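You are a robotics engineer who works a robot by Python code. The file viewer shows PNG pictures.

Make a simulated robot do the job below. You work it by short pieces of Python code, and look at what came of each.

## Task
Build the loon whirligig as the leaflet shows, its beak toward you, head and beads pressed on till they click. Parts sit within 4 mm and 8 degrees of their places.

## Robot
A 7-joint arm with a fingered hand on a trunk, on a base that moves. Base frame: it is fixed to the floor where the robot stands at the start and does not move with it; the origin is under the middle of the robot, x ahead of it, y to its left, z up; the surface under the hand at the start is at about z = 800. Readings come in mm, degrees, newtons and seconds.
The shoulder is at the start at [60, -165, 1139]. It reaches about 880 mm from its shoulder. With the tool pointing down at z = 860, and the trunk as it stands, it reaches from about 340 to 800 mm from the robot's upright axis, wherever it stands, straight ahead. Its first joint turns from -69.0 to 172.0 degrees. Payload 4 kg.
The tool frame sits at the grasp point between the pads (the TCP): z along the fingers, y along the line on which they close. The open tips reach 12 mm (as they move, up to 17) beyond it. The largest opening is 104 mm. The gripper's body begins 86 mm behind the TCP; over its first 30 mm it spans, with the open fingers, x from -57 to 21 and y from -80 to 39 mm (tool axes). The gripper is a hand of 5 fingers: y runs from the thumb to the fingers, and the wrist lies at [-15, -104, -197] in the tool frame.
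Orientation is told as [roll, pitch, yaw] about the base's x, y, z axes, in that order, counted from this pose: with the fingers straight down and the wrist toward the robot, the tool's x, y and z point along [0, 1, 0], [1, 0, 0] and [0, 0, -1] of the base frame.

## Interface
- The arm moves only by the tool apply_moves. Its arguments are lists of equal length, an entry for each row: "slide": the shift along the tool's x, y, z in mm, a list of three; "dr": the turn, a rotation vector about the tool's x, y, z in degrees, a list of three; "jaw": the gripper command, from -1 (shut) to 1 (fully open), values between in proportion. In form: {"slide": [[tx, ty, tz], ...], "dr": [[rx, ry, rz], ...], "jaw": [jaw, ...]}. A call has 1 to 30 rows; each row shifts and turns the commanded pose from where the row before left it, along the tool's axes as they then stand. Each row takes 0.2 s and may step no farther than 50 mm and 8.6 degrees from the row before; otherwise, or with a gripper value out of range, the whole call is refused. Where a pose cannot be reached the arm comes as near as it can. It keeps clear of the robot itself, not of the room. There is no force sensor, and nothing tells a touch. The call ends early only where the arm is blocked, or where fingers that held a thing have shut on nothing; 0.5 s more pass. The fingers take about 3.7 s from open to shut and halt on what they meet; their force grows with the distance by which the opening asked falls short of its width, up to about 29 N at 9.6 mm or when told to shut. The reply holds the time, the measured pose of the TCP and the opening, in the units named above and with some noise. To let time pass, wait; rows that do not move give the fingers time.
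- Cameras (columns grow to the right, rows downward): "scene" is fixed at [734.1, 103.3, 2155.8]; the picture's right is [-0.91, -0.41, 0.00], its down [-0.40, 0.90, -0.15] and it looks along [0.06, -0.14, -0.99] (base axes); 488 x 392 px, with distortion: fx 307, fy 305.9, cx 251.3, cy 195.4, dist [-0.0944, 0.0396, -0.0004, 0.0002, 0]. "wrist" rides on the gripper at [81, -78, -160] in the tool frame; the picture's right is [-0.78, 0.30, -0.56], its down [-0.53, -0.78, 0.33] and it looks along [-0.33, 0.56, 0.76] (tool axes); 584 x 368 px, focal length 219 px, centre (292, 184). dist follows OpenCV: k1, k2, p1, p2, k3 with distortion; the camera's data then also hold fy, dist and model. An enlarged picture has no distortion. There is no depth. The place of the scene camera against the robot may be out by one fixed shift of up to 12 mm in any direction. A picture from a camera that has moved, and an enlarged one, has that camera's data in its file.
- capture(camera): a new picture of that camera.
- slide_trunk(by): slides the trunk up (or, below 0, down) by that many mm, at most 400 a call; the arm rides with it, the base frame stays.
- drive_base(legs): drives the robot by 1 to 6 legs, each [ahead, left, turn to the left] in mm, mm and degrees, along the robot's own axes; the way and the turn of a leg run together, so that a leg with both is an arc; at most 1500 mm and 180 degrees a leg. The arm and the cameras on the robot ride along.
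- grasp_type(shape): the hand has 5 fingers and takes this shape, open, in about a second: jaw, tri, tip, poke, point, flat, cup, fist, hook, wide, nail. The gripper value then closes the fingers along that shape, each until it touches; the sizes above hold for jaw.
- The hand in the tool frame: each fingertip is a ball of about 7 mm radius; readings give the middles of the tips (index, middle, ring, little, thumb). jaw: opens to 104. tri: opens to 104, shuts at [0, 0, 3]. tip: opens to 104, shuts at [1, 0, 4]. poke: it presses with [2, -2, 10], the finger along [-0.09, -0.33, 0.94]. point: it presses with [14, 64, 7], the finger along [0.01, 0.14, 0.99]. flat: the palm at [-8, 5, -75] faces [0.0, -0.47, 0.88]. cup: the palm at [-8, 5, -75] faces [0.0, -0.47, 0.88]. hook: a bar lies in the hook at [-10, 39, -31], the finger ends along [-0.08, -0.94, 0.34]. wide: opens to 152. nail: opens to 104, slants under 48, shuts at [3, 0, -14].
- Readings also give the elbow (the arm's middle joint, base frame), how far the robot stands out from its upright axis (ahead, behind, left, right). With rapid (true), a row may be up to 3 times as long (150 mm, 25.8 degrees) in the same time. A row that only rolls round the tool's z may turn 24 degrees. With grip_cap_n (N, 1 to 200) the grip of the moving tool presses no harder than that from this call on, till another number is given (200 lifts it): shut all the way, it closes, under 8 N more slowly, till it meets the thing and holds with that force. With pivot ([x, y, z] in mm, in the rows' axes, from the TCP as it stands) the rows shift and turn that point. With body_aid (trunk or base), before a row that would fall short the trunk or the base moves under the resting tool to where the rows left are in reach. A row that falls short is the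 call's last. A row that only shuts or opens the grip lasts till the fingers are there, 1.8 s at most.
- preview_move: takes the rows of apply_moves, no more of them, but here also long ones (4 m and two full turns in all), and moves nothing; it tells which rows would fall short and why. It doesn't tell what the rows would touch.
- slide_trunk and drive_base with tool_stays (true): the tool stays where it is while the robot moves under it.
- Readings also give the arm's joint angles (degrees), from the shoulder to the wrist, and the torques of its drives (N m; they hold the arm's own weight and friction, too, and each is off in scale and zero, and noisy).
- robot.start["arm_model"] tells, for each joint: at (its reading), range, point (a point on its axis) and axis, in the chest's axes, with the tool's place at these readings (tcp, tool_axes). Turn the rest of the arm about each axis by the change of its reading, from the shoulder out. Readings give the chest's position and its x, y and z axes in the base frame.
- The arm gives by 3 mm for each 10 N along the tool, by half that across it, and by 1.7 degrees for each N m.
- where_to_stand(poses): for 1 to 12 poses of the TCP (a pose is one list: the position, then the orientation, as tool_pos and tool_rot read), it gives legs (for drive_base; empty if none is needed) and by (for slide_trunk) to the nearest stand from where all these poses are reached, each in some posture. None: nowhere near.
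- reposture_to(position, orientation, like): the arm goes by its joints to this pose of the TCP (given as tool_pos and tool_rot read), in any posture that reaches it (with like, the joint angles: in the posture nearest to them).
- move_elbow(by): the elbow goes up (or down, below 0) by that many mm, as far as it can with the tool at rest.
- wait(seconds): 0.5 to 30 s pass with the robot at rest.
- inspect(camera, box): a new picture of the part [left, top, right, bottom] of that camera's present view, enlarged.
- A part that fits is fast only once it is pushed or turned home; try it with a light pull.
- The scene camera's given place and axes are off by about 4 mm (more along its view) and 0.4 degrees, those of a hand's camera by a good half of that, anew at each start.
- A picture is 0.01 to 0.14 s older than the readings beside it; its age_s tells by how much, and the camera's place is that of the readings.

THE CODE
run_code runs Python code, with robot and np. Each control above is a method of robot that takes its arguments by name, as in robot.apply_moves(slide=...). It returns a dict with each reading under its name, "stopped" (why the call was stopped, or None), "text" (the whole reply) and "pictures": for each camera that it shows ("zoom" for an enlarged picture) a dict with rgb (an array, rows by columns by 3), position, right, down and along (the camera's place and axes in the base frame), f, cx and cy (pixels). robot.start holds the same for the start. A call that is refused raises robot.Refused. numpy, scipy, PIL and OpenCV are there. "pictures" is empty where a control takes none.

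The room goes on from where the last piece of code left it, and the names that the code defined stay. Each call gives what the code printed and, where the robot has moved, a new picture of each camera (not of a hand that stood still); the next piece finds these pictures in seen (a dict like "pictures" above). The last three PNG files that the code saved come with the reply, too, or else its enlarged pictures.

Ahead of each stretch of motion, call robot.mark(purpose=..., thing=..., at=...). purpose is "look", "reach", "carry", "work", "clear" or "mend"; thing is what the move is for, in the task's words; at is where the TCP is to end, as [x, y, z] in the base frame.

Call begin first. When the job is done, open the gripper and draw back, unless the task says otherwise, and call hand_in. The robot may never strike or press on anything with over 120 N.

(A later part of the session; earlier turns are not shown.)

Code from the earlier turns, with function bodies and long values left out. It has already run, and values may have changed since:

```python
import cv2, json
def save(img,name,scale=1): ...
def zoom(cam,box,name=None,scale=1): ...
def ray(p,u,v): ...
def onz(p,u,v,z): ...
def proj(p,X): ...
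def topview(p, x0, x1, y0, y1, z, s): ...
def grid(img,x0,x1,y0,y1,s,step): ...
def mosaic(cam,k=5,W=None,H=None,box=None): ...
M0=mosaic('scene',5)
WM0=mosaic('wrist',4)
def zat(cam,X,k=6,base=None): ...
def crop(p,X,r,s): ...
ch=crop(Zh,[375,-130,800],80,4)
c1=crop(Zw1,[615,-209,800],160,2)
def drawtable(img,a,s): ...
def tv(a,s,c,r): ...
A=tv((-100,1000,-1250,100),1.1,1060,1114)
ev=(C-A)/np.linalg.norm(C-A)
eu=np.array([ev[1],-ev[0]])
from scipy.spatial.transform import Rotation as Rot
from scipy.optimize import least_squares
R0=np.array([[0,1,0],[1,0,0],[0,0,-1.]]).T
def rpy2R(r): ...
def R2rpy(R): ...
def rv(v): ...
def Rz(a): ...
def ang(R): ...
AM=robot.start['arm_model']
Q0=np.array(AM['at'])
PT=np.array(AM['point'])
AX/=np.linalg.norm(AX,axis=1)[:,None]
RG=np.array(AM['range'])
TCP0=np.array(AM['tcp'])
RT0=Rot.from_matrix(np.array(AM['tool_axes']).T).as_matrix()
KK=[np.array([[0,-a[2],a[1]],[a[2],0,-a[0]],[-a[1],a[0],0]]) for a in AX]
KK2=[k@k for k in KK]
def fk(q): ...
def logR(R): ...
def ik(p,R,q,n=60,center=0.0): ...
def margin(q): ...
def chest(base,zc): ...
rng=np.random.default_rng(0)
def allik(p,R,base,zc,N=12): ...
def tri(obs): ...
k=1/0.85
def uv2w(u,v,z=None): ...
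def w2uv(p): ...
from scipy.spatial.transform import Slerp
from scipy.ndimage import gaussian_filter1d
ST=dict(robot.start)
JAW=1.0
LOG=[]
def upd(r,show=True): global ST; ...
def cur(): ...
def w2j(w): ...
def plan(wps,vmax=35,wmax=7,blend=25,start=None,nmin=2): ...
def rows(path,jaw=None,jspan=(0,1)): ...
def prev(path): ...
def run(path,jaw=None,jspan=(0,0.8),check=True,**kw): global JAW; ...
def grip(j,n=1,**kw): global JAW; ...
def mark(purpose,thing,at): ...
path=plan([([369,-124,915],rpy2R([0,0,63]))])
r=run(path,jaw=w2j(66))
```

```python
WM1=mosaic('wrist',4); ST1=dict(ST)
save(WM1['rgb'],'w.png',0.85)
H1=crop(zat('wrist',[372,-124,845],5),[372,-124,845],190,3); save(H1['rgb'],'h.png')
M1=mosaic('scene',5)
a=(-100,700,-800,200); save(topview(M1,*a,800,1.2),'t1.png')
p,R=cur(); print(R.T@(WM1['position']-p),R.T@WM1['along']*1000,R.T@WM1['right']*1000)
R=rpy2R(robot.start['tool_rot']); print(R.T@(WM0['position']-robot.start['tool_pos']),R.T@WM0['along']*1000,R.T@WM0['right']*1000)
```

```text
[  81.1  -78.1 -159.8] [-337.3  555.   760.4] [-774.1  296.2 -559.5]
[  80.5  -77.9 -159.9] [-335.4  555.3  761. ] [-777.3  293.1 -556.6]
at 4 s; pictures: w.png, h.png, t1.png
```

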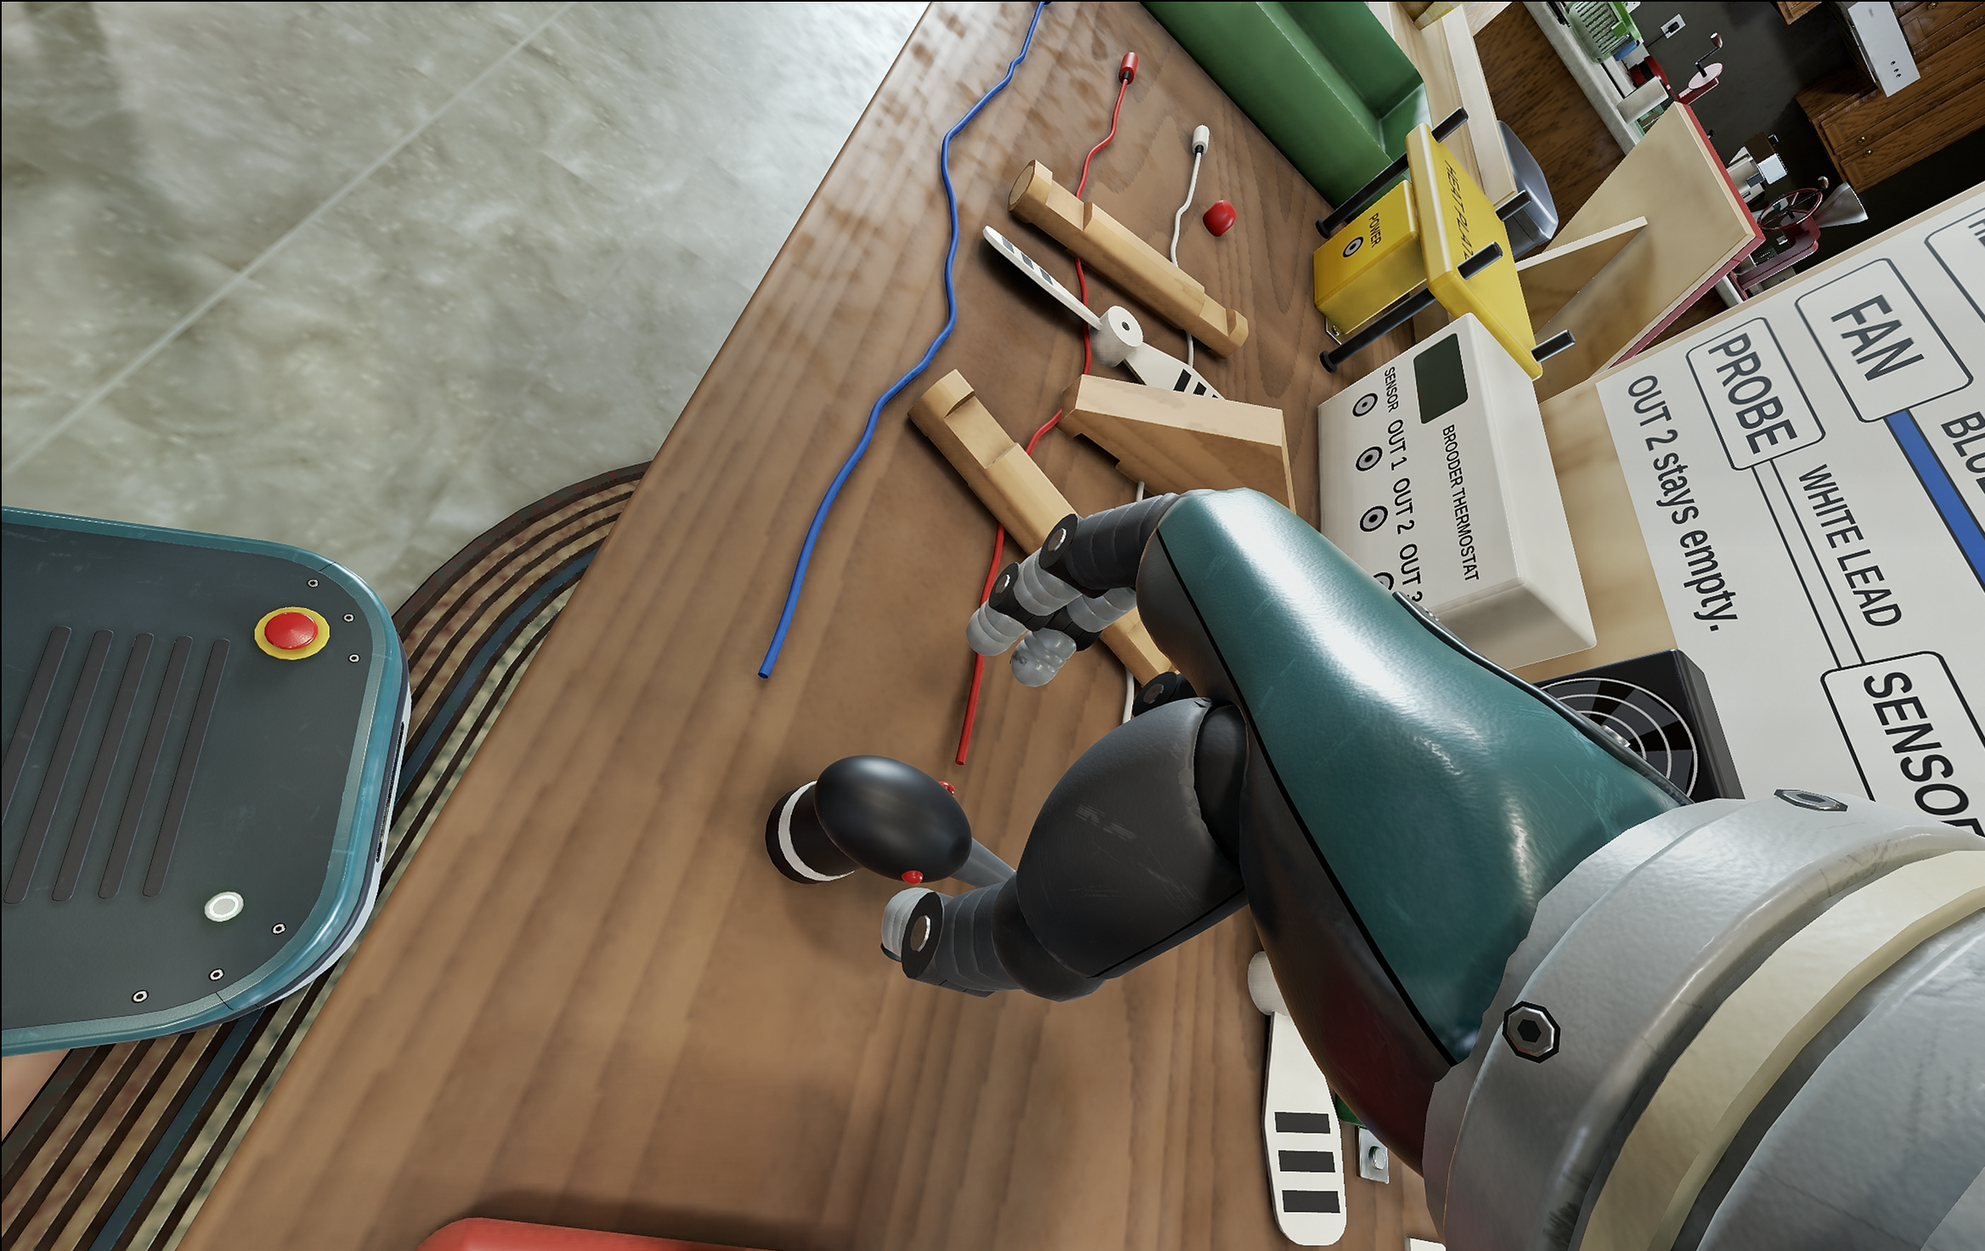

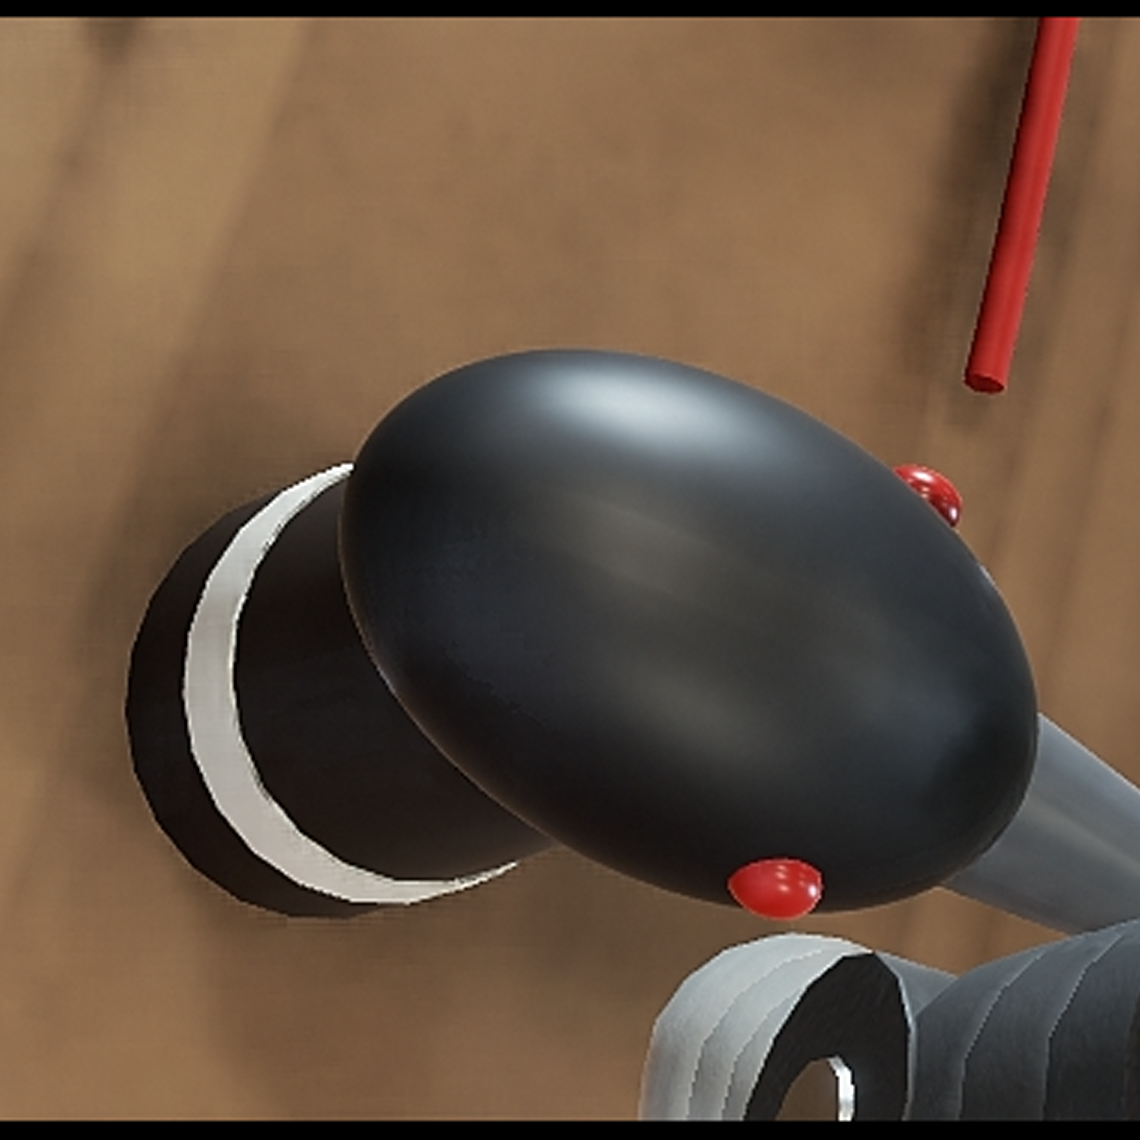

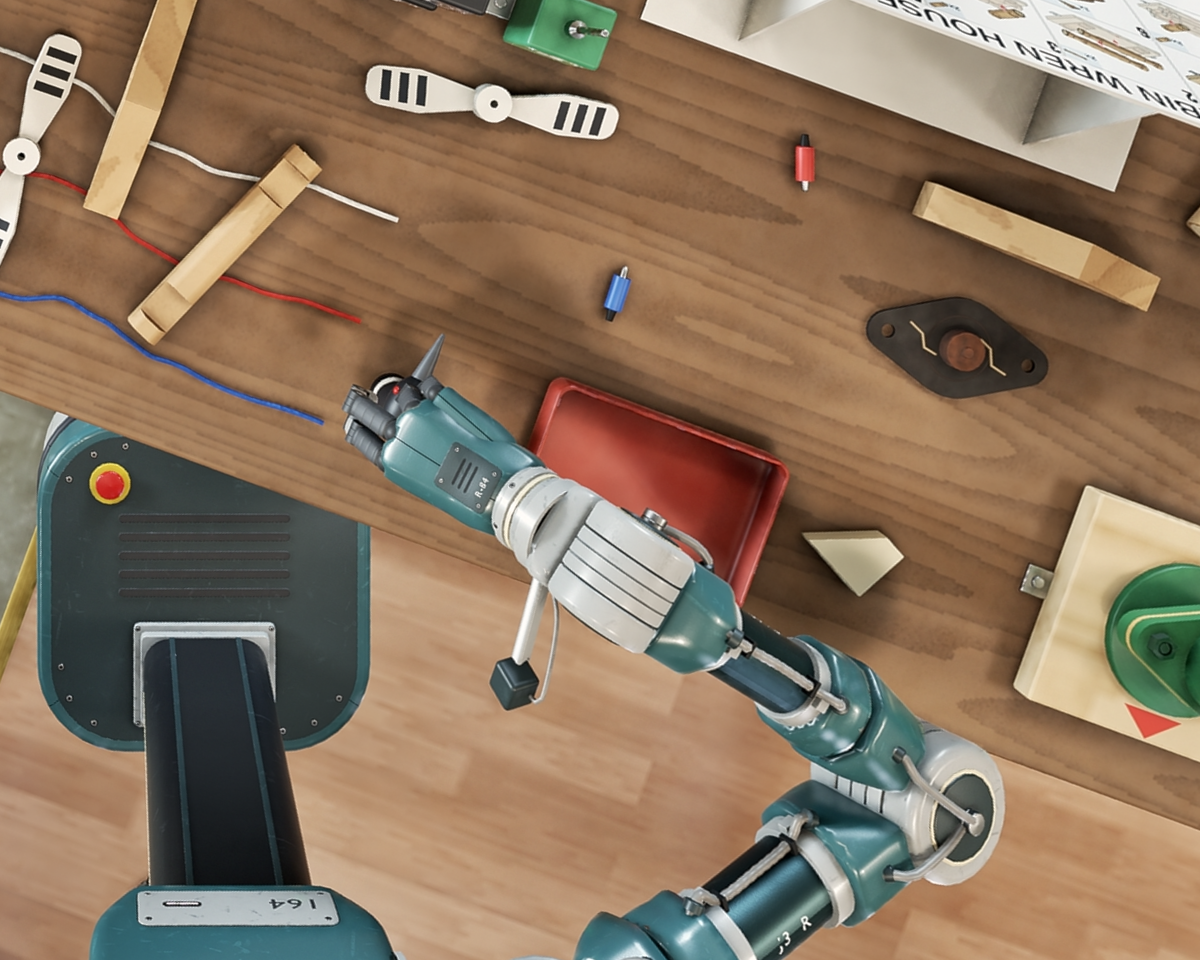

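```python
def hp(img):
    g=np.log(cv2.cvtColor(img,cv2.COLOR_RGB2GRAY).astype(np.float32)+10)
    return cv2.GaussianBlur(g,(0,0),1.0)-cv2.GaussianBlur(g,(0,0),6)
def woodmask(img):
    h=cv2.cvtColor(cv2.GaussianBlur(img,(0,0),1),cv2.COLOR_RGB2HSV)
    return ((h[...,0]>=7)&(h[...,0]<=18)&(h[...,1]>70)&(h[...,1]<175)&(h[...,2]>55)&(h[...,2]<185)).astype(np.uint8)
def planematch(Pa,Pb,a,s=1.0,hw=28,sr=14,step=28,z=800,thr=0.6):
    Ia=topview(Pa,*a,z,s); Ib=topview(Pb,*a,z,s); ga,gb=hp(Ia),hp(Ib); m=cv2.erode(woodmask(Ia)&woodmask(Ib),np.ones((13,13)))
    out=[]
    for r in range(hw+sr,Ia.shape[0]-hw-sr,step):
        for c in range(hw+sr,Ia.shape[1]-hw-sr,step):
            X=np.array([a[1]-r/s,a[3]-c/s,z]); q=w2uv(X)
            if not(25<q[0]<1165 and 25<q[1]<2040): continue
            if m[r-hw:r+hw+1,c-hw:c+hw+1].mean()<0.99: continue
            res=cv2.matchTemplate(gb[r-hw-sr:r+hw+sr+1,c-hw-sr:c+hw+sr+1],ga[r-hw:r+hw+1,c-hw:c+hw+1],cv2.TM_CCOEFF_NORMED)
            _,mx,_,(j,i)=cv2.minMaxLoc(res)
            if mx<thr or min(i,j)<2 or max(i,j)>2*sr-2: continue
            n=res[i-1:i+2,j-1:j+2]
            g=np.array([n[2,1]-n[0,1],n[1,2]-n[1,0]])/2
            xy=(n[2,2]+n[0,0]-n[0,2]-n[2,0])/4
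            Hs=-np.array([[n[2,1]+n[0,1]-2*n[1,1],xy],[xy,n[1,2]+n[1,0]-2*n[1,1]]])
            ew,V=np.linalg.eigh(Hs)
            if ew[0]<0.004: continue
            d=np.linalg.solve(Hs,g)
            if np.abs(d).max()>1.5: continue
            Xb=X-np.array([i-sr+d[0],j-sr+d[1],0])/s
            out.append((X,Xb,(V*np.sqrt(np.minimum(ew/0.08,1))).T))
    return out
RCT=np.array([[-0.7757,0.2947,-0.558],[0,0,0],[-0.3363,0.5552,0.7607]]); RCT[1]=np.cross(RCT[2],RCT[0]); RCT=Rot.from_matrix(RCT.T).as_matrix(); PCT=np.array([80.8,-78,-159.9])
def camR(p): return np.array([p['right'],p['down'],p['along']]).T
def toolfromcam(p):
    Rt=Rot.from_matrix(camR(p)@RCT.T).as_matrix(); return np.array(p['position'])-Rt@PCT,Rt
CAL=np.zeros(13)
def isscene(p): return p['position'][2]>2100
def cor(p,c=None):
    c=CAL if c is None else c
    if p.get('cor'): return p
    q=dict(p); q['cor']=True
    if isscene(p): q['position']=p['position']+c[6:9]; Rc=rv(c[9:12])@camR(p)
    else:
        pt,Rt=toolfromcam(p); q['position']=p['position']+Rt@c[0:3]; Rc=Rt@rv(c[3:6])@RCT
    q['right'],q['down'],q['along']=Rc.T
    return q
PAIRS=[]
def addpair(Pa,Pb,a,**kw):
    mt=planematch(Pa,Pb,a,**kw); print('matches',len(mt), np.median([m[1]-m[0] for m in mt],axis=0) if mt else '')
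    if len(mt)>2:
        nr=lambda p:{k:v for k,v in p.items() if k!='rgb'}
        PAIRS.append((nr(Pa),nr(Pb),proj(Pa,[m[0] for m in mt]),proj(Pb,[m[1] for m in mt]),np.array([m[2] for m in mt])))
def onzv(p,uv,z):
    d=np.array(p['along'])+((uv[:,:1]-p['cx'])/p['f'])*np.array(p['right'])+((uv[:,1:]-p['cy'])/p['f'])*np.array(p['down'])
    return p['position']+d*((z-p['position'][2])/d[:,2:])
def calib():
    global CAL
    sig=np.array([2.5]*3+[0.25]*3+[8]*3+[0.4]*3+[5])
    def res(c):
        o=[c/sig*0.5]
        for Pa,Pb,ua,ub,Wt in PAIRS:
            d=(onzv(cor(Pa,c),ua,800+c[12])-onzv(cor(Pb,c),ub,800+c[12]))[:,:2]
            o.append(np.einsum('nij,nj->ni',Wt,d).ravel())
        return np.concatenate(o)
    s=least_squares(res,CAL,loss='soft_l1',f_scale=0.4); CAL=s.x
    cov=np.linalg.inv(s.jac.T@s.jac)*0.25
    print('CAL',np.round(CAL,2).tolist(),'\nsd',np.round(np.sqrt(np.diag(cov)),2).tolist(),'med res',np.median(np.abs(s.fun[13:])))
a=(150,950,-700,600)
addpair(WM0,M1,a); addpair(WM0,M0,a); addpair(WM1,M0,a); addpair(WM0,WM1,a)
calib()
```

```text
matches 45 [ 0.8 -0.4  0. ]
matches 47 [ 0.7 -0.4  0. ]
matches 29 [5.3 7.  0. ]
matches 5 [ 0.4 -3.3  0. ]
CAL [-1.07, -0.76, 0.86, -0.32, -0.25, -0.04, -6.62, -10.34, 3.57, 0.31, -0.3, -0.03, 2.28] 
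sd [0.59, 0.53, 2.5, 0.03, 0.05, 0.21, 5.01, 3.95, 4.12, 0.17, 0.21, 0.21, 2.71] med res 0.07285313463912374
at 4 s; pictures: none, as the robot has not moved
```

```python
def circ_res(p,pts,c,n,r):
    # distance (mm, across the ray) of pixel rays from a circle
    n=np.array(n,float); n/=np.linalg.norm(n); a=np.cross(n,[1,0.1,0.2]); a/=np.linalg.norm(a); b=np.cross(n,a)
    th=np.linspace(0,2*np.pi,721); U=proj(p,c+r*(np.outer(np.cos(th),a)+np.outer(np.sin(th),b)))
    out=[]; dep=(np.array(c)-p['position'])@p['along']
    for q in pts:
        i=np.argmin(np.linalg.norm(U[:-1]-q,axis=1)); t=U[i+1]-U[i]; t/=np.linalg.norm(t)
        d=np.array(q)-U[i]; out.append((d[0]*t[1]-d[1]*t[0])*dep/p['f'])
    return np.array(out)
def circle(c,n,r,N=48):
    n=np.array(n,float); n/=np.linalg.norm(n); a=np.cross(n,[1,0.1,0.2]); a/=np.linalg.norm(a); b=np.cross(n,a)
    th=np.linspace(0,2*np.pi,N); return np.array(c)+r*(np.outer(np.cos(th),a)+np.outer(np.sin(th),b))
def draw(p,curves,img=None,col=(0,255,0)):
    img=(p['rgb'] if img is None else img).copy()
    for cv in curves:
        U=proj(p,cv)
        if len(U)==1: cv2.drawMarker(img,tuple(int(round(x)) for x in U[0]),col,cv2.MARKER_CROSS,14,1)
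        else: cv2.polylines(img,[np.round(U*16).astype(np.int32)],False,col,1,cv2.LINE_AA,4)
    return img
h1=cor(H1); chc=cor(ch); w0=cor(WM0)
print('eyeL',tri([(w0,381*k,887*k),(chc,959-640,321),(h1,920,500)]))
print('eyeR',tri([(w0,425*k,947*k),(chc,1082-640,219),(h1,776,882)]))
print('beak',tri([(w0,547*k,829*k),(chc,807-640,33)]))
bot=[(127,705),(135,640),(180,555),(150,795),(205,868),(290,914)]
cl=[(184,680),(200,590),(250,520),(205,785),(262,860),(350,901)]
ct=[(235,655),(252,570),(255,755),(315,835),(400,878)]
sb=[(875-640,345),(884-640,305),(885-640,392),(915-640,428)]
zt=800+CAL[12]
def res(x):
    return np.r_[circ_res(h1,bot,[x[0],x[1],zt],[0,0,1],x[2]),circ_res(h1,cl,[x[0],x[1],zt+x[3]],[0,0,1],x[2]+0.4),circ_res(h1,ct,[x[0],x[1],zt+x[4]],[0,0,1],x[2]),0.5*circ_res(chc,sb,[x[0],x[1],zt],[0,0,1],x[2])]
s=least_squares(res,[372,-124,17,10,18]); print(s.x,s.fun)
NK=s.x
save(np.hstack([draw(h1,[circle([NK[0],NK[1],zt+h],[0,0,1],NK[2]) for h in (0,NK[3],NK[4],30,40)])[300:940],draw(chc,[circle([NK[0],NK[1],zt+h],[0,0,1],NK[2]) for h in (0,NK[4],40)])]),'h.png')
print(toolfromcam(WM1)[0],R2rpy(toolfromcam(WM1)[1]))
```

```text
eyeL (array([ 392.2, -122.1,  865.5]), array([0.1, 0.4, 0.4]))
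eyeR (array([ 378.9, -148. ,  865.9]), array([0.4, 0.2, 0.4]))
beak (array([ 435.3, -160.3,  860.3]), array([0.2, 0.2]))
[ 372.5 -128.2   17.6   14.3   25.1] [-0.1 -0.1  0.   0.1  0.1 -0.4  0.1  0.   0.6 -0.2 -0.2 -0.  -0.2 -0.1 -0.1  0.2  0.4  0.1  0.1 -0.2 -0.4]
[ 371.7 -123.7  915.2] [ 0.1  0.3 63.2]
at 4 s; pictures: h.png
```

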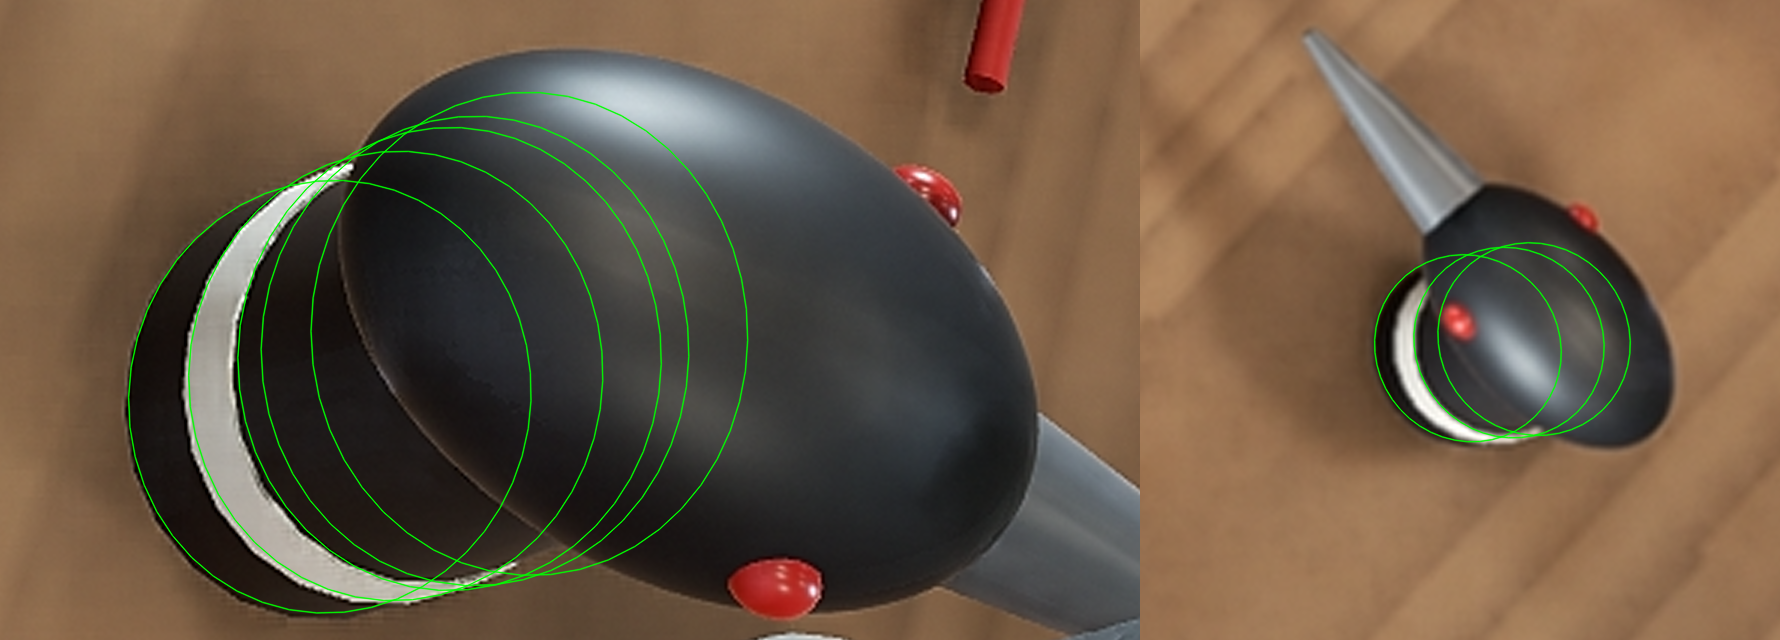

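```python
mark('reach','loon head',[372.5,-128.2,838])
r=run(plan([([372.5,-128.2,885],rpy2R([0,0,63])),([372.5,-128.2,838],None)],vmax=22,blend=10),jaw=w2j(56))
r=grip(-1)
H2=crop(zat('wrist',[375,-130,835],4),[375,-130,835],184,3); save(H2['rgb'],'h.png')
```

```text
{'stopped': None, 'time_s': 6.1, 'tool_pos': [373.5, -126.1, 838.9], 'tool_rot': [-0.3, -0.2, 63.2], 'grip_width': 56.1, 'joint angles': [20.8, 61.4, -33.1, 128.7, 72.7, -63.7, -14.7], 'elbow': [140.5, -457.7, 987.2], 'robot x, y, heading': [-1.0, -1.3, -0.1], 'chest position': [-19.8, 0.9, 1142.4]}
EXTRA {"joints allow a turn about the tool's z of": [40.0, -200.0]}
{'stopped': None, 'time_s': 8.0, 'tool_pos': [373.4, -126.2, 838.6], 'tool_rot': [-0.2, 0.0, 63.1], 'grip_width': 22.7, 'joint angles': [20.9, 61.3, -33.1, 128.6, 72.7, -63.9, -14.7], 'elbow': [140.5, -457.7, 987.2], 'robot x, y, heading': [-1.0, -1.3, -0.1], 'chest position': [-19.8, 0.8, 1142.4]}
EXTRA {"joints allow a turn about the tool's z of": [40.0, -200.0]}
[[7.8, 19.7, 4.0], [-8.1, 18.6, 3.5], [-24.6, -7.5, -60.5], [-36.4, -6.7, -65.9], [-0.2, -21.2, 3.5]]
at 8 s; pictures: scene, wrist, h.png
```

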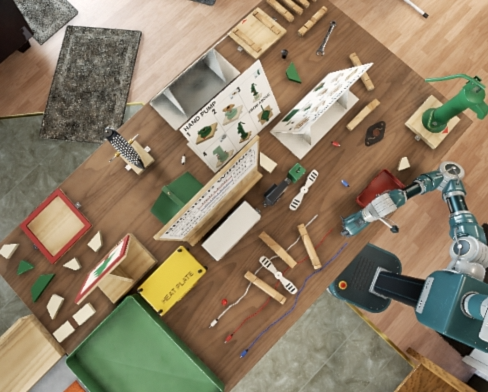

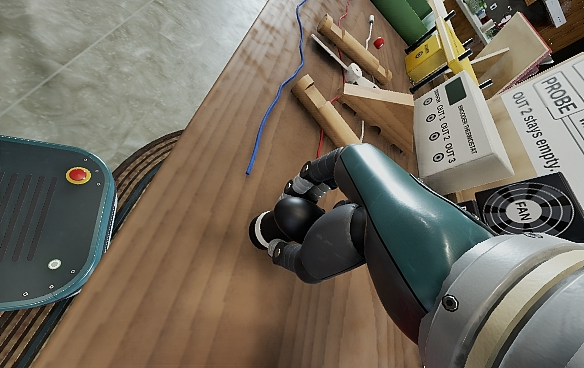

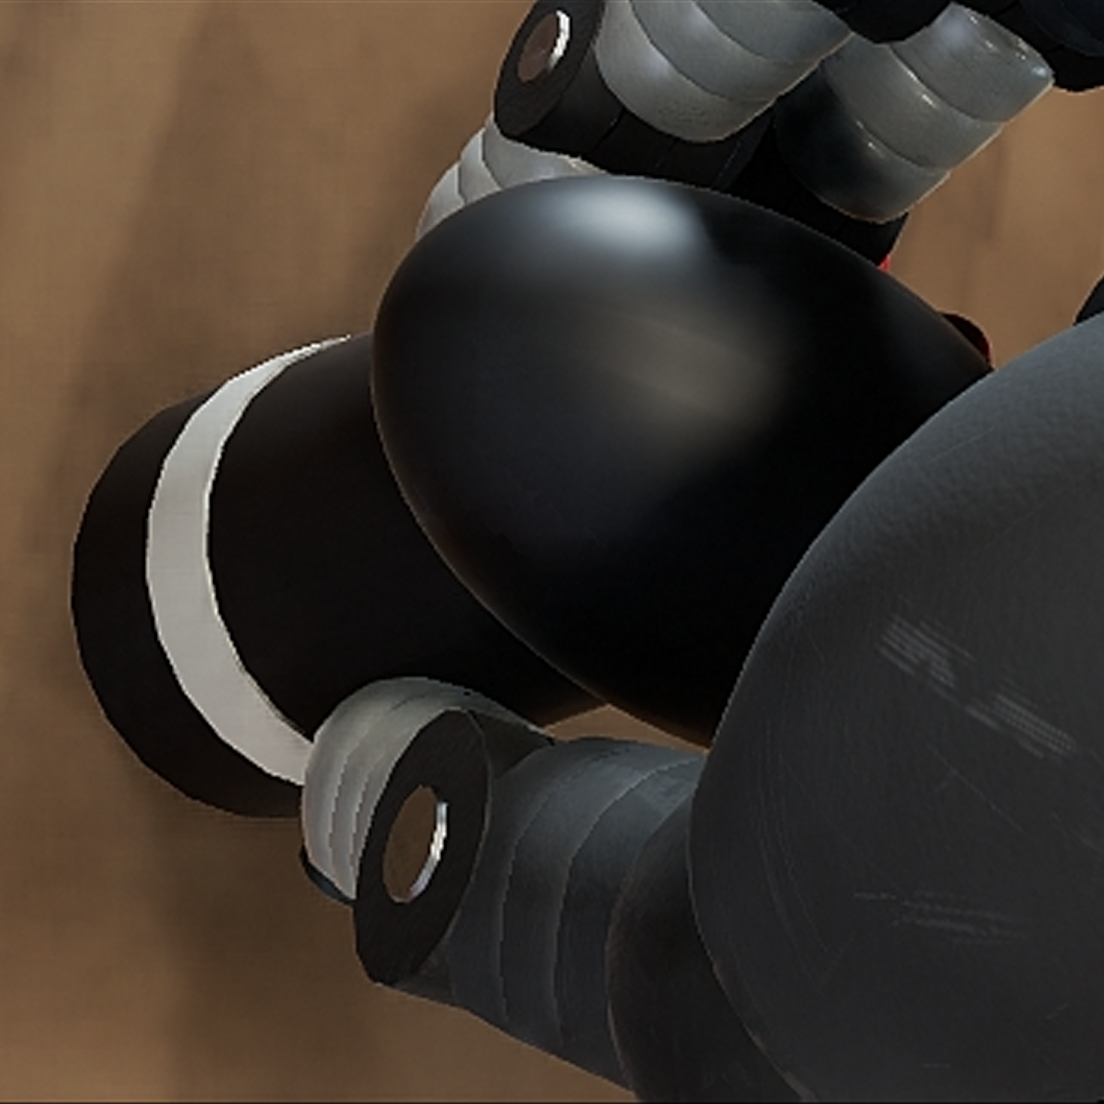

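```python
WM2=mosaic('wrist',4); a=(150,950,-700,600)
addpair(WM2,M0,a); addpair(WM2,WM1,a); addpair(WM2,WM0,a); calib()
zt=800+CAL[12]
h1=cor(H1); chc=cor(ch); h2=cor(H2)
bot2=[(72,600),(79,520),(110,450),(90,680),(135,750),(190,796),(255,817)]
cl2=[(147,560),(156,485),(190,420),(160,635),(195,705),(250,757)]
ct2=[(209,535),(222,455),(255,395),(222,615),(255,680),(300,725)]
def res(x):
    o=[0.5*circ_res(chc,sb,[x[0],x[1],zt],[0,0,1],x[2])]
    for h,c,P3 in((h1,x[:2],(bot,cl,ct)),(h2,x[7:9],(bot2,cl2,ct2))):
        for pts,hh,rr in zip(P3,(0,x[3],x[4]),(x[2],x[5],x[6])): o.append(circ_res(h,pts,[c[0],c[1],zt+hh],[0,0,1],rr))
    return np.concatenate(o)
s=least_squares(res,[372,-128,17,10,18,17,17,373,-126]); print(s.x,s.fun); NK=s.x
pt,Rt=toolfromcam(H2); print(pt,R2rpy(Rt),'in hand',Rt.T@(np.r_[NK[7:9],zt]-pt))
path=plan([([373.4,-126.2,900],rpy2R([0,0,63])),([380,-200,1010],rpy2R([0,0,-45]))]); prev(path)
def simpath(path,q=None,base=None,zc=None,center=0):
    q=np.array(ST['joint angles'] if q is None else q,float)
    c,Rc=chest(base if base is not None else ST['robot x, y, heading'],zc or ST['chest position'][2]); out=[]
    for p,R in path:
        q,e=ik(Rc.T@(p-c),Rc.T@R,q,center=center,n=20); P=fk(q)[2]; out.append((q,e,c+P@Rc.T))
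    return out
o=simpath(path); print(o[-1][:2],o[-1][2][3])
```

```text
matches 9 [10.6 10.6  0. ]
matches 19 [5.5 5.4 0. ]
matches 2 [-0.   2.4  0. ]
CAL [-0.15, 0.54, 0.58, -0.33, -0.07, -0.03, -3.09, -18.25, 20.13, 0.87, -0.4, -0.11, -2.51] 
sd [0.58, 0.48, 2.45, 0.03, 0.03, 0.21, 4.82, 3.76, 2.74, 0.14, 0.2, 0.21, 2.45] med res 0.109742984684327
[ 373.6 -125.8   18.2   13.7   21.8   18.1   16.9  372.7 -125.4] [ 0.2  0.4 -0.2 -0.5  0.  -0.   0.1  0.3  0.3 -0.1 -0.  -0.1  0.3 -0.2 -0.3 -0.2 -0.  -0.2  0.2  0.2 -0.1  0.  -0.1 -0.4  0.   0.1 -0.1 -0.2  0.   0.   0.3
  0.   0.   0.2  0.   0.1  0.1 -0.1 -0.1  0.1]
[ 372.8 -127.2  837.4] [-0.2 -0.1 63.3] in hand [ 1.   1.5 39.9]
20 rows: would fall short: row 8, 9, 10, 11, 12, 13, 14 (row 8: joint 4 at its end (1 is at the shoulder); short by 4.0 mm and 3.0 degrees; another posture of the arm reaches the last pose; with body_aid the robot looks for a place from which the rows are in reach)
(array([ 105.2,   60.2,  -86.6,  142.9,   74.5, -115. ,  120.3]), np.float64(0.22093880021476134)) [ 239.4 -451.5 1181.7]
at 8 s; pictures: scene, wrist, 190_zoom.png, 191_zoom.png, 192_zoom.png
```

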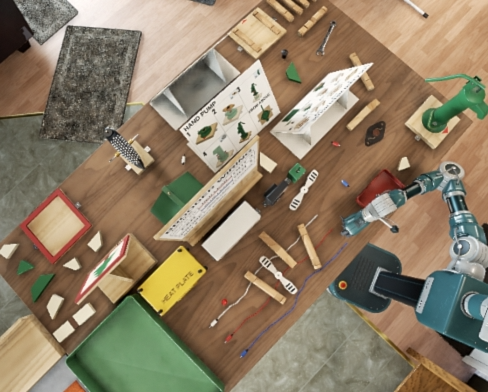

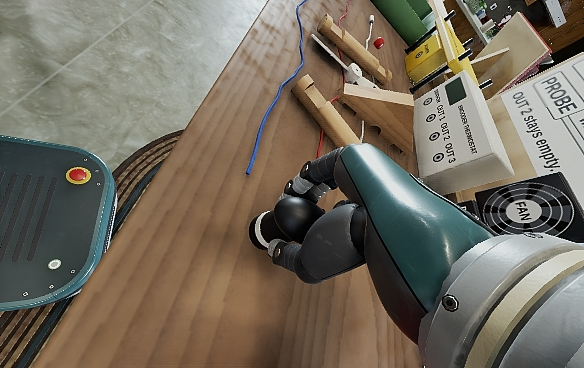

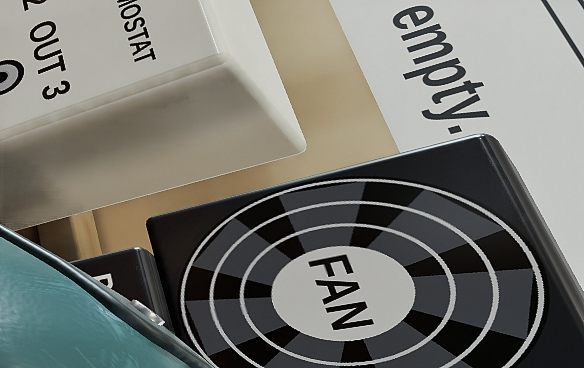

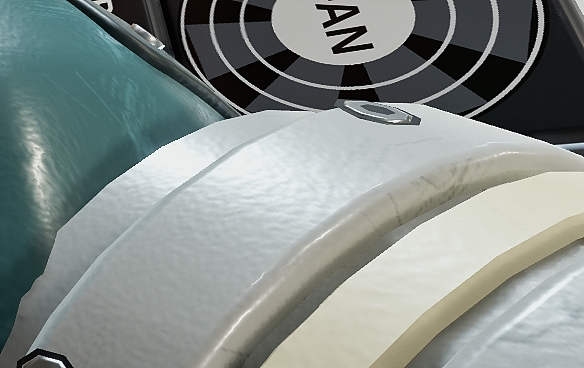

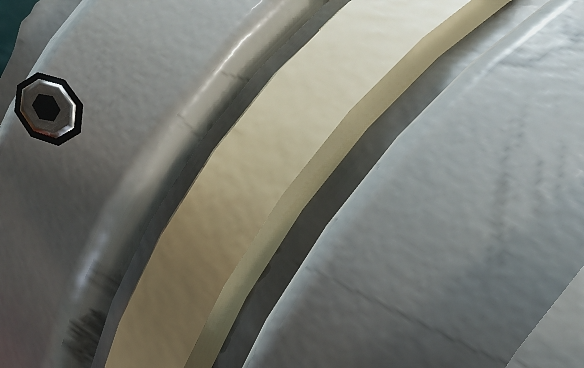

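```python
VIEW={}   # key -> dict(p,R,d)
def vkey(p): return tuple(np.round(p['position'],1))+tuple(np.round(p['along'],3))
def regview(p,st=None):
    if isscene(p): return
    kx=vkey(p)
    if kx in VIEW: return
    st=st or ST
    pt,Rt=toolfromcam(p); p2=np.array(st['tool_pos']); R2=rpy2R(st['tool_rot'])
    if np.linalg.norm(pt-p2)<4: pt=(pt+p2)/2; Rt=Rt@rv(ang(Rt.T@R2)/2)
    VIEW[kx]=dict(p=pt,R=Rt,d=np.zeros(6),raw=(R2.T@(p['position']-p2),R2.T@camR(p)))
regview(WM0,robot.start); regview(WM1,ST1); regview(H1,ST1); regview(WM2); regview(H2); print(len(VIEW))
def zoom(cam,box,name=None,scale=1):
    z=robot.inspect(camera=cam,box=[float(b) for b in box])['pictures']['zoom']; regview(z)
    if name: save(z['rgb'],name,scale)
    return z
def vpose(p,d=None):
    V=VIEW[p.get('key') or vkey(p)]; d=V['d'] if d is None else d
    return V['p']+d[:3],rv(d[3:])@V['R']
def cor(p,c=None,d=None):
    c=CAL if c is None else c
    if p.get('cor'): return p
    q=dict(p); q['cor']=True
    if isscene(p): q['position']=p['position']+c[6:9]; Rc=rv(c[9:12])@camR(p)
    else:
        q['key']=vkey(p); pt,Rt=vpose(p,d); q['position']=pt+Rt@(PCT+c[0:3]); Rc=Rt@rv(c[3:6])@RCT
    q['right'],q['down'],q['along']=Rc.T
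    return q
def intool(p):
    q=dict(p); q['cor']=True; q['position']=PCT+CAL[:3]; q['right'],q['down'],q['along']=(rv(CAL[3:6])@RCT).T; return q
TRACKS=[]
def calib():
    global CAL,zt
    keys=[]
    for P in [x for pr in PAIRS for x in pr[:2]]+[o[0] for t in TRACKS for o in t]:
        if not isscene(P) and vkey(P) not in keys: keys.append(vkey(P))
    sig=np.r_[[2.2]*3,[0.25]*3,[8]*3,[0.4]*3,3,np.tile([0.35]*3+[0.1]*3,len(keys))]
    def cc(P,x):
        if isscene(P): return cor(P,x[:13])
        i=13+6*keys.index(vkey(P)); return cor(P,x[:13],x[i:i+6])
    def res(x):
        o=[]
        for Pa,Pb,ua,ub,Wt in PAIRS:
            d=(onzv(cc(Pa,x),ua,800+x[12])-onzv(cc(Pb,x),ub,800+x[12]))[:,:2]
            o.append(np.einsum('nij,nj->ni',Wt,d).ravel()/0.35)
        for t in TRACKS:
            ob=[(cc(P,x),u,v) for P,u,v in t]; X,_=tri(ob)
            for P,u,v in ob: o.append((proj(P,X)[0]-[u,v])*((X-P['position'])@P['along'])/P['f']/(0.5 if isscene(P) else 0.25))
        o=np.concatenate(o); o=np.sign(o)*np.sqrt(2*(np.sqrt(1+o*o)-1)+1e-18)
        return np.r_[x/sig,o]
    s=least_squares(res,np.r_[CAL,np.concatenate([VIEW[k_]['d'] for k_ in keys])],x_scale=sig,diff_step=None,max_nfev=25); CAL=s.x[:13]; zt=800+CAL[12]
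    for i,k_ in enumerate(keys): VIEW[k_]['d']=s.x[13+6*i:19+6*i]
    cov=np.linalg.inv(s.jac.T@s.jac)
    print('CAL',np.round(CAL,2).tolist(),'\nsd',np.round(np.sqrt(np.diag(cov))[:13],2).tolist(),'med res',np.median(np.abs(s.fun[len(sig):])),'view rms',np.sqrt(np.mean(s.fun[13:len(sig)]**2)))
calib()
for wp in ([([395,-130,900],rpy2R([0,0,63])),([470,-170,960],rpy2R([0,0,10])),([420,-230,980],rpy2R([0,0,-45]))],
           [([395,-130,900],rpy2R([0,0,63])),([470,-170,960],rpy2R([0,-10,10])),([440,-250,1020],rpy2R([0,-20,-45]))]):
    path=plan(wp); prev(path); o=simpath(path,center=10); print(o[-1][:2],o[-1][2][3])
save(np.zeros((8,8,3)),'x.png')
```

```text
3
CAL [0.05, 0.52, 0.28, -0.21, -0.17, -0.06, 1.08, -3.86, 5.4, 0.16, -0.04, 0.03, -0.08] 
sd [0.62, 0.68, 1.75, 0.07, 0.07, 0.2, 3.58, 2.94, 3.54, 0.11, 0.14, 0.21, 1.86] med res 0.1749900612878294 view rms 0.3294486484224452
20 rows: every row is in reach
(array([ 112.5,   64. , -103.8,  137. ,   66.1, -102.9,  113.6]), np.float64(0.00017103959846794775)) [ 215.5 -463.6 1191.9]
20 rows: every row is in reach
(array([ 126.7,   57.4, -120.3,  141.4,   53.5, -108. ,  120.7]), np.float64(0.00028924160614732567)) [ 226.2 -443.6 1242.4]
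at 8 s; pictures: scene, wrist, x.png
```

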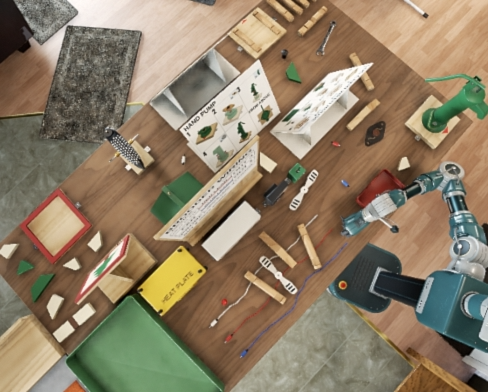

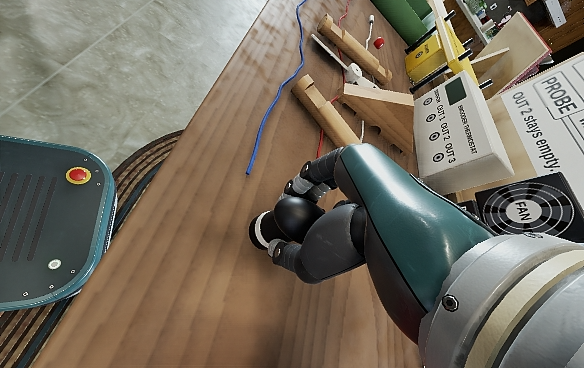

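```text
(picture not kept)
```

```python
h1=cor(H1); chc=cor(ch); h2=cor(H2)
s=least_squares(res,[372,-128,17,10,18,17,17,373,-126]); NK=s.x; print(NK,np.abs(s.fun).max())
pt,Rt=vpose(H2); HEADT=Rt.T@(np.r_[NK[7:9],zt]-pt); HEADN=Rt.T@[0,0,1]; print(HEADT,HEADN*100)
mark('carry','loon head',[420,-230,1250])
r=run(plan([([378,-127,900],rpy2R([0,0,63])),([470,-170,960],rpy2R([0,0,15])),([420,-230,980],rpy2R([0,0,-45]))]))
r=upd(robot.slide_trunk(by=265))
WM3=mosaic('wrist',3); save(WM3['rgb'],'w.png')
def floorview(P,z=0,s=0.2,u0=-2000,u1=3500,v0=-3000,v1=2500):
    us=np.arange(u1,u0,-1/s); vs=np.arange(v1,v0,-1/s); V,U=np.meshgrid(vs,us)
    X=np.c_[A+np.outer(U.ravel(),eu)+np.outer(V.ravel(),ev),np.full(U.size,z)]
    uv=proj(P,X).reshape(U.shape+(2,)).astype(np.float32); uv[((X-P['position'])@P['along']<=0).reshape(U.shape)]=-10
    img=grid(cv2.remap(P['rgb'],uv[...,0],uv[...,1],cv2.INTER_LINEAR),u0,u1,v0,v1,s,500 if s<0.6 else 100)
    cv2.rectangle(img,(int((v1-2065)*s),int((u1-1190)*s)),(int(v1*s),int(u1*s)),(255,0,0),1); return img
save(floorview(cor(WM3)),'f.png')
print(ST['stands out'])
```

```text
[ 372.6 -126.3   17.9   13.9   22.    17.9   16.7  371.7 -125.8] 0.4014369145352389
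[ 1.7  0.4 38.3] [  -0.3    0.2 -100. ]
{'stopped': None, 'time_s': 12.5, 'tool_pos': [420.1, -233.0, 977.3], 'tool_rot': [0.0, 0.2, -45.2], 'grip_width': 22.1, 'joint angles': [76.4, 62.6, -68.3, 133.7, 56.5, -114.4, 103.8], 'elbow': [227.6, -457.6, 1105.5], 'robot x, y, heading': [-1.0, -1.3, -0.1], 'chest position': [-19.7, -0.5, 1140.4]}
EXTRA {"joints allow a turn about the tool's z of": [60.0, -270.0]}
{'stopped': None, 'time_s': 15.8, 'tool_pos': [418.0, -233.6, 1242.8], 'tool_rot': [-0.2, 0.0, -45.1], 'grip_width': 22.1, 'joint angles': [77.3, 62.6, -69.5, 133.0, 56.4, -113.6, 103.5], 'elbow': [230.0, -459.0, 1371.7], 'robot x, y, heading': [-1.0, -1.3, -0.1], 'chest position': [-22.9, -0.7, 1404.4]}
[466.0, 244.0, 240.0, 527.0]
at 16 s; pictures: scene, wrist, w.png, f.png
```

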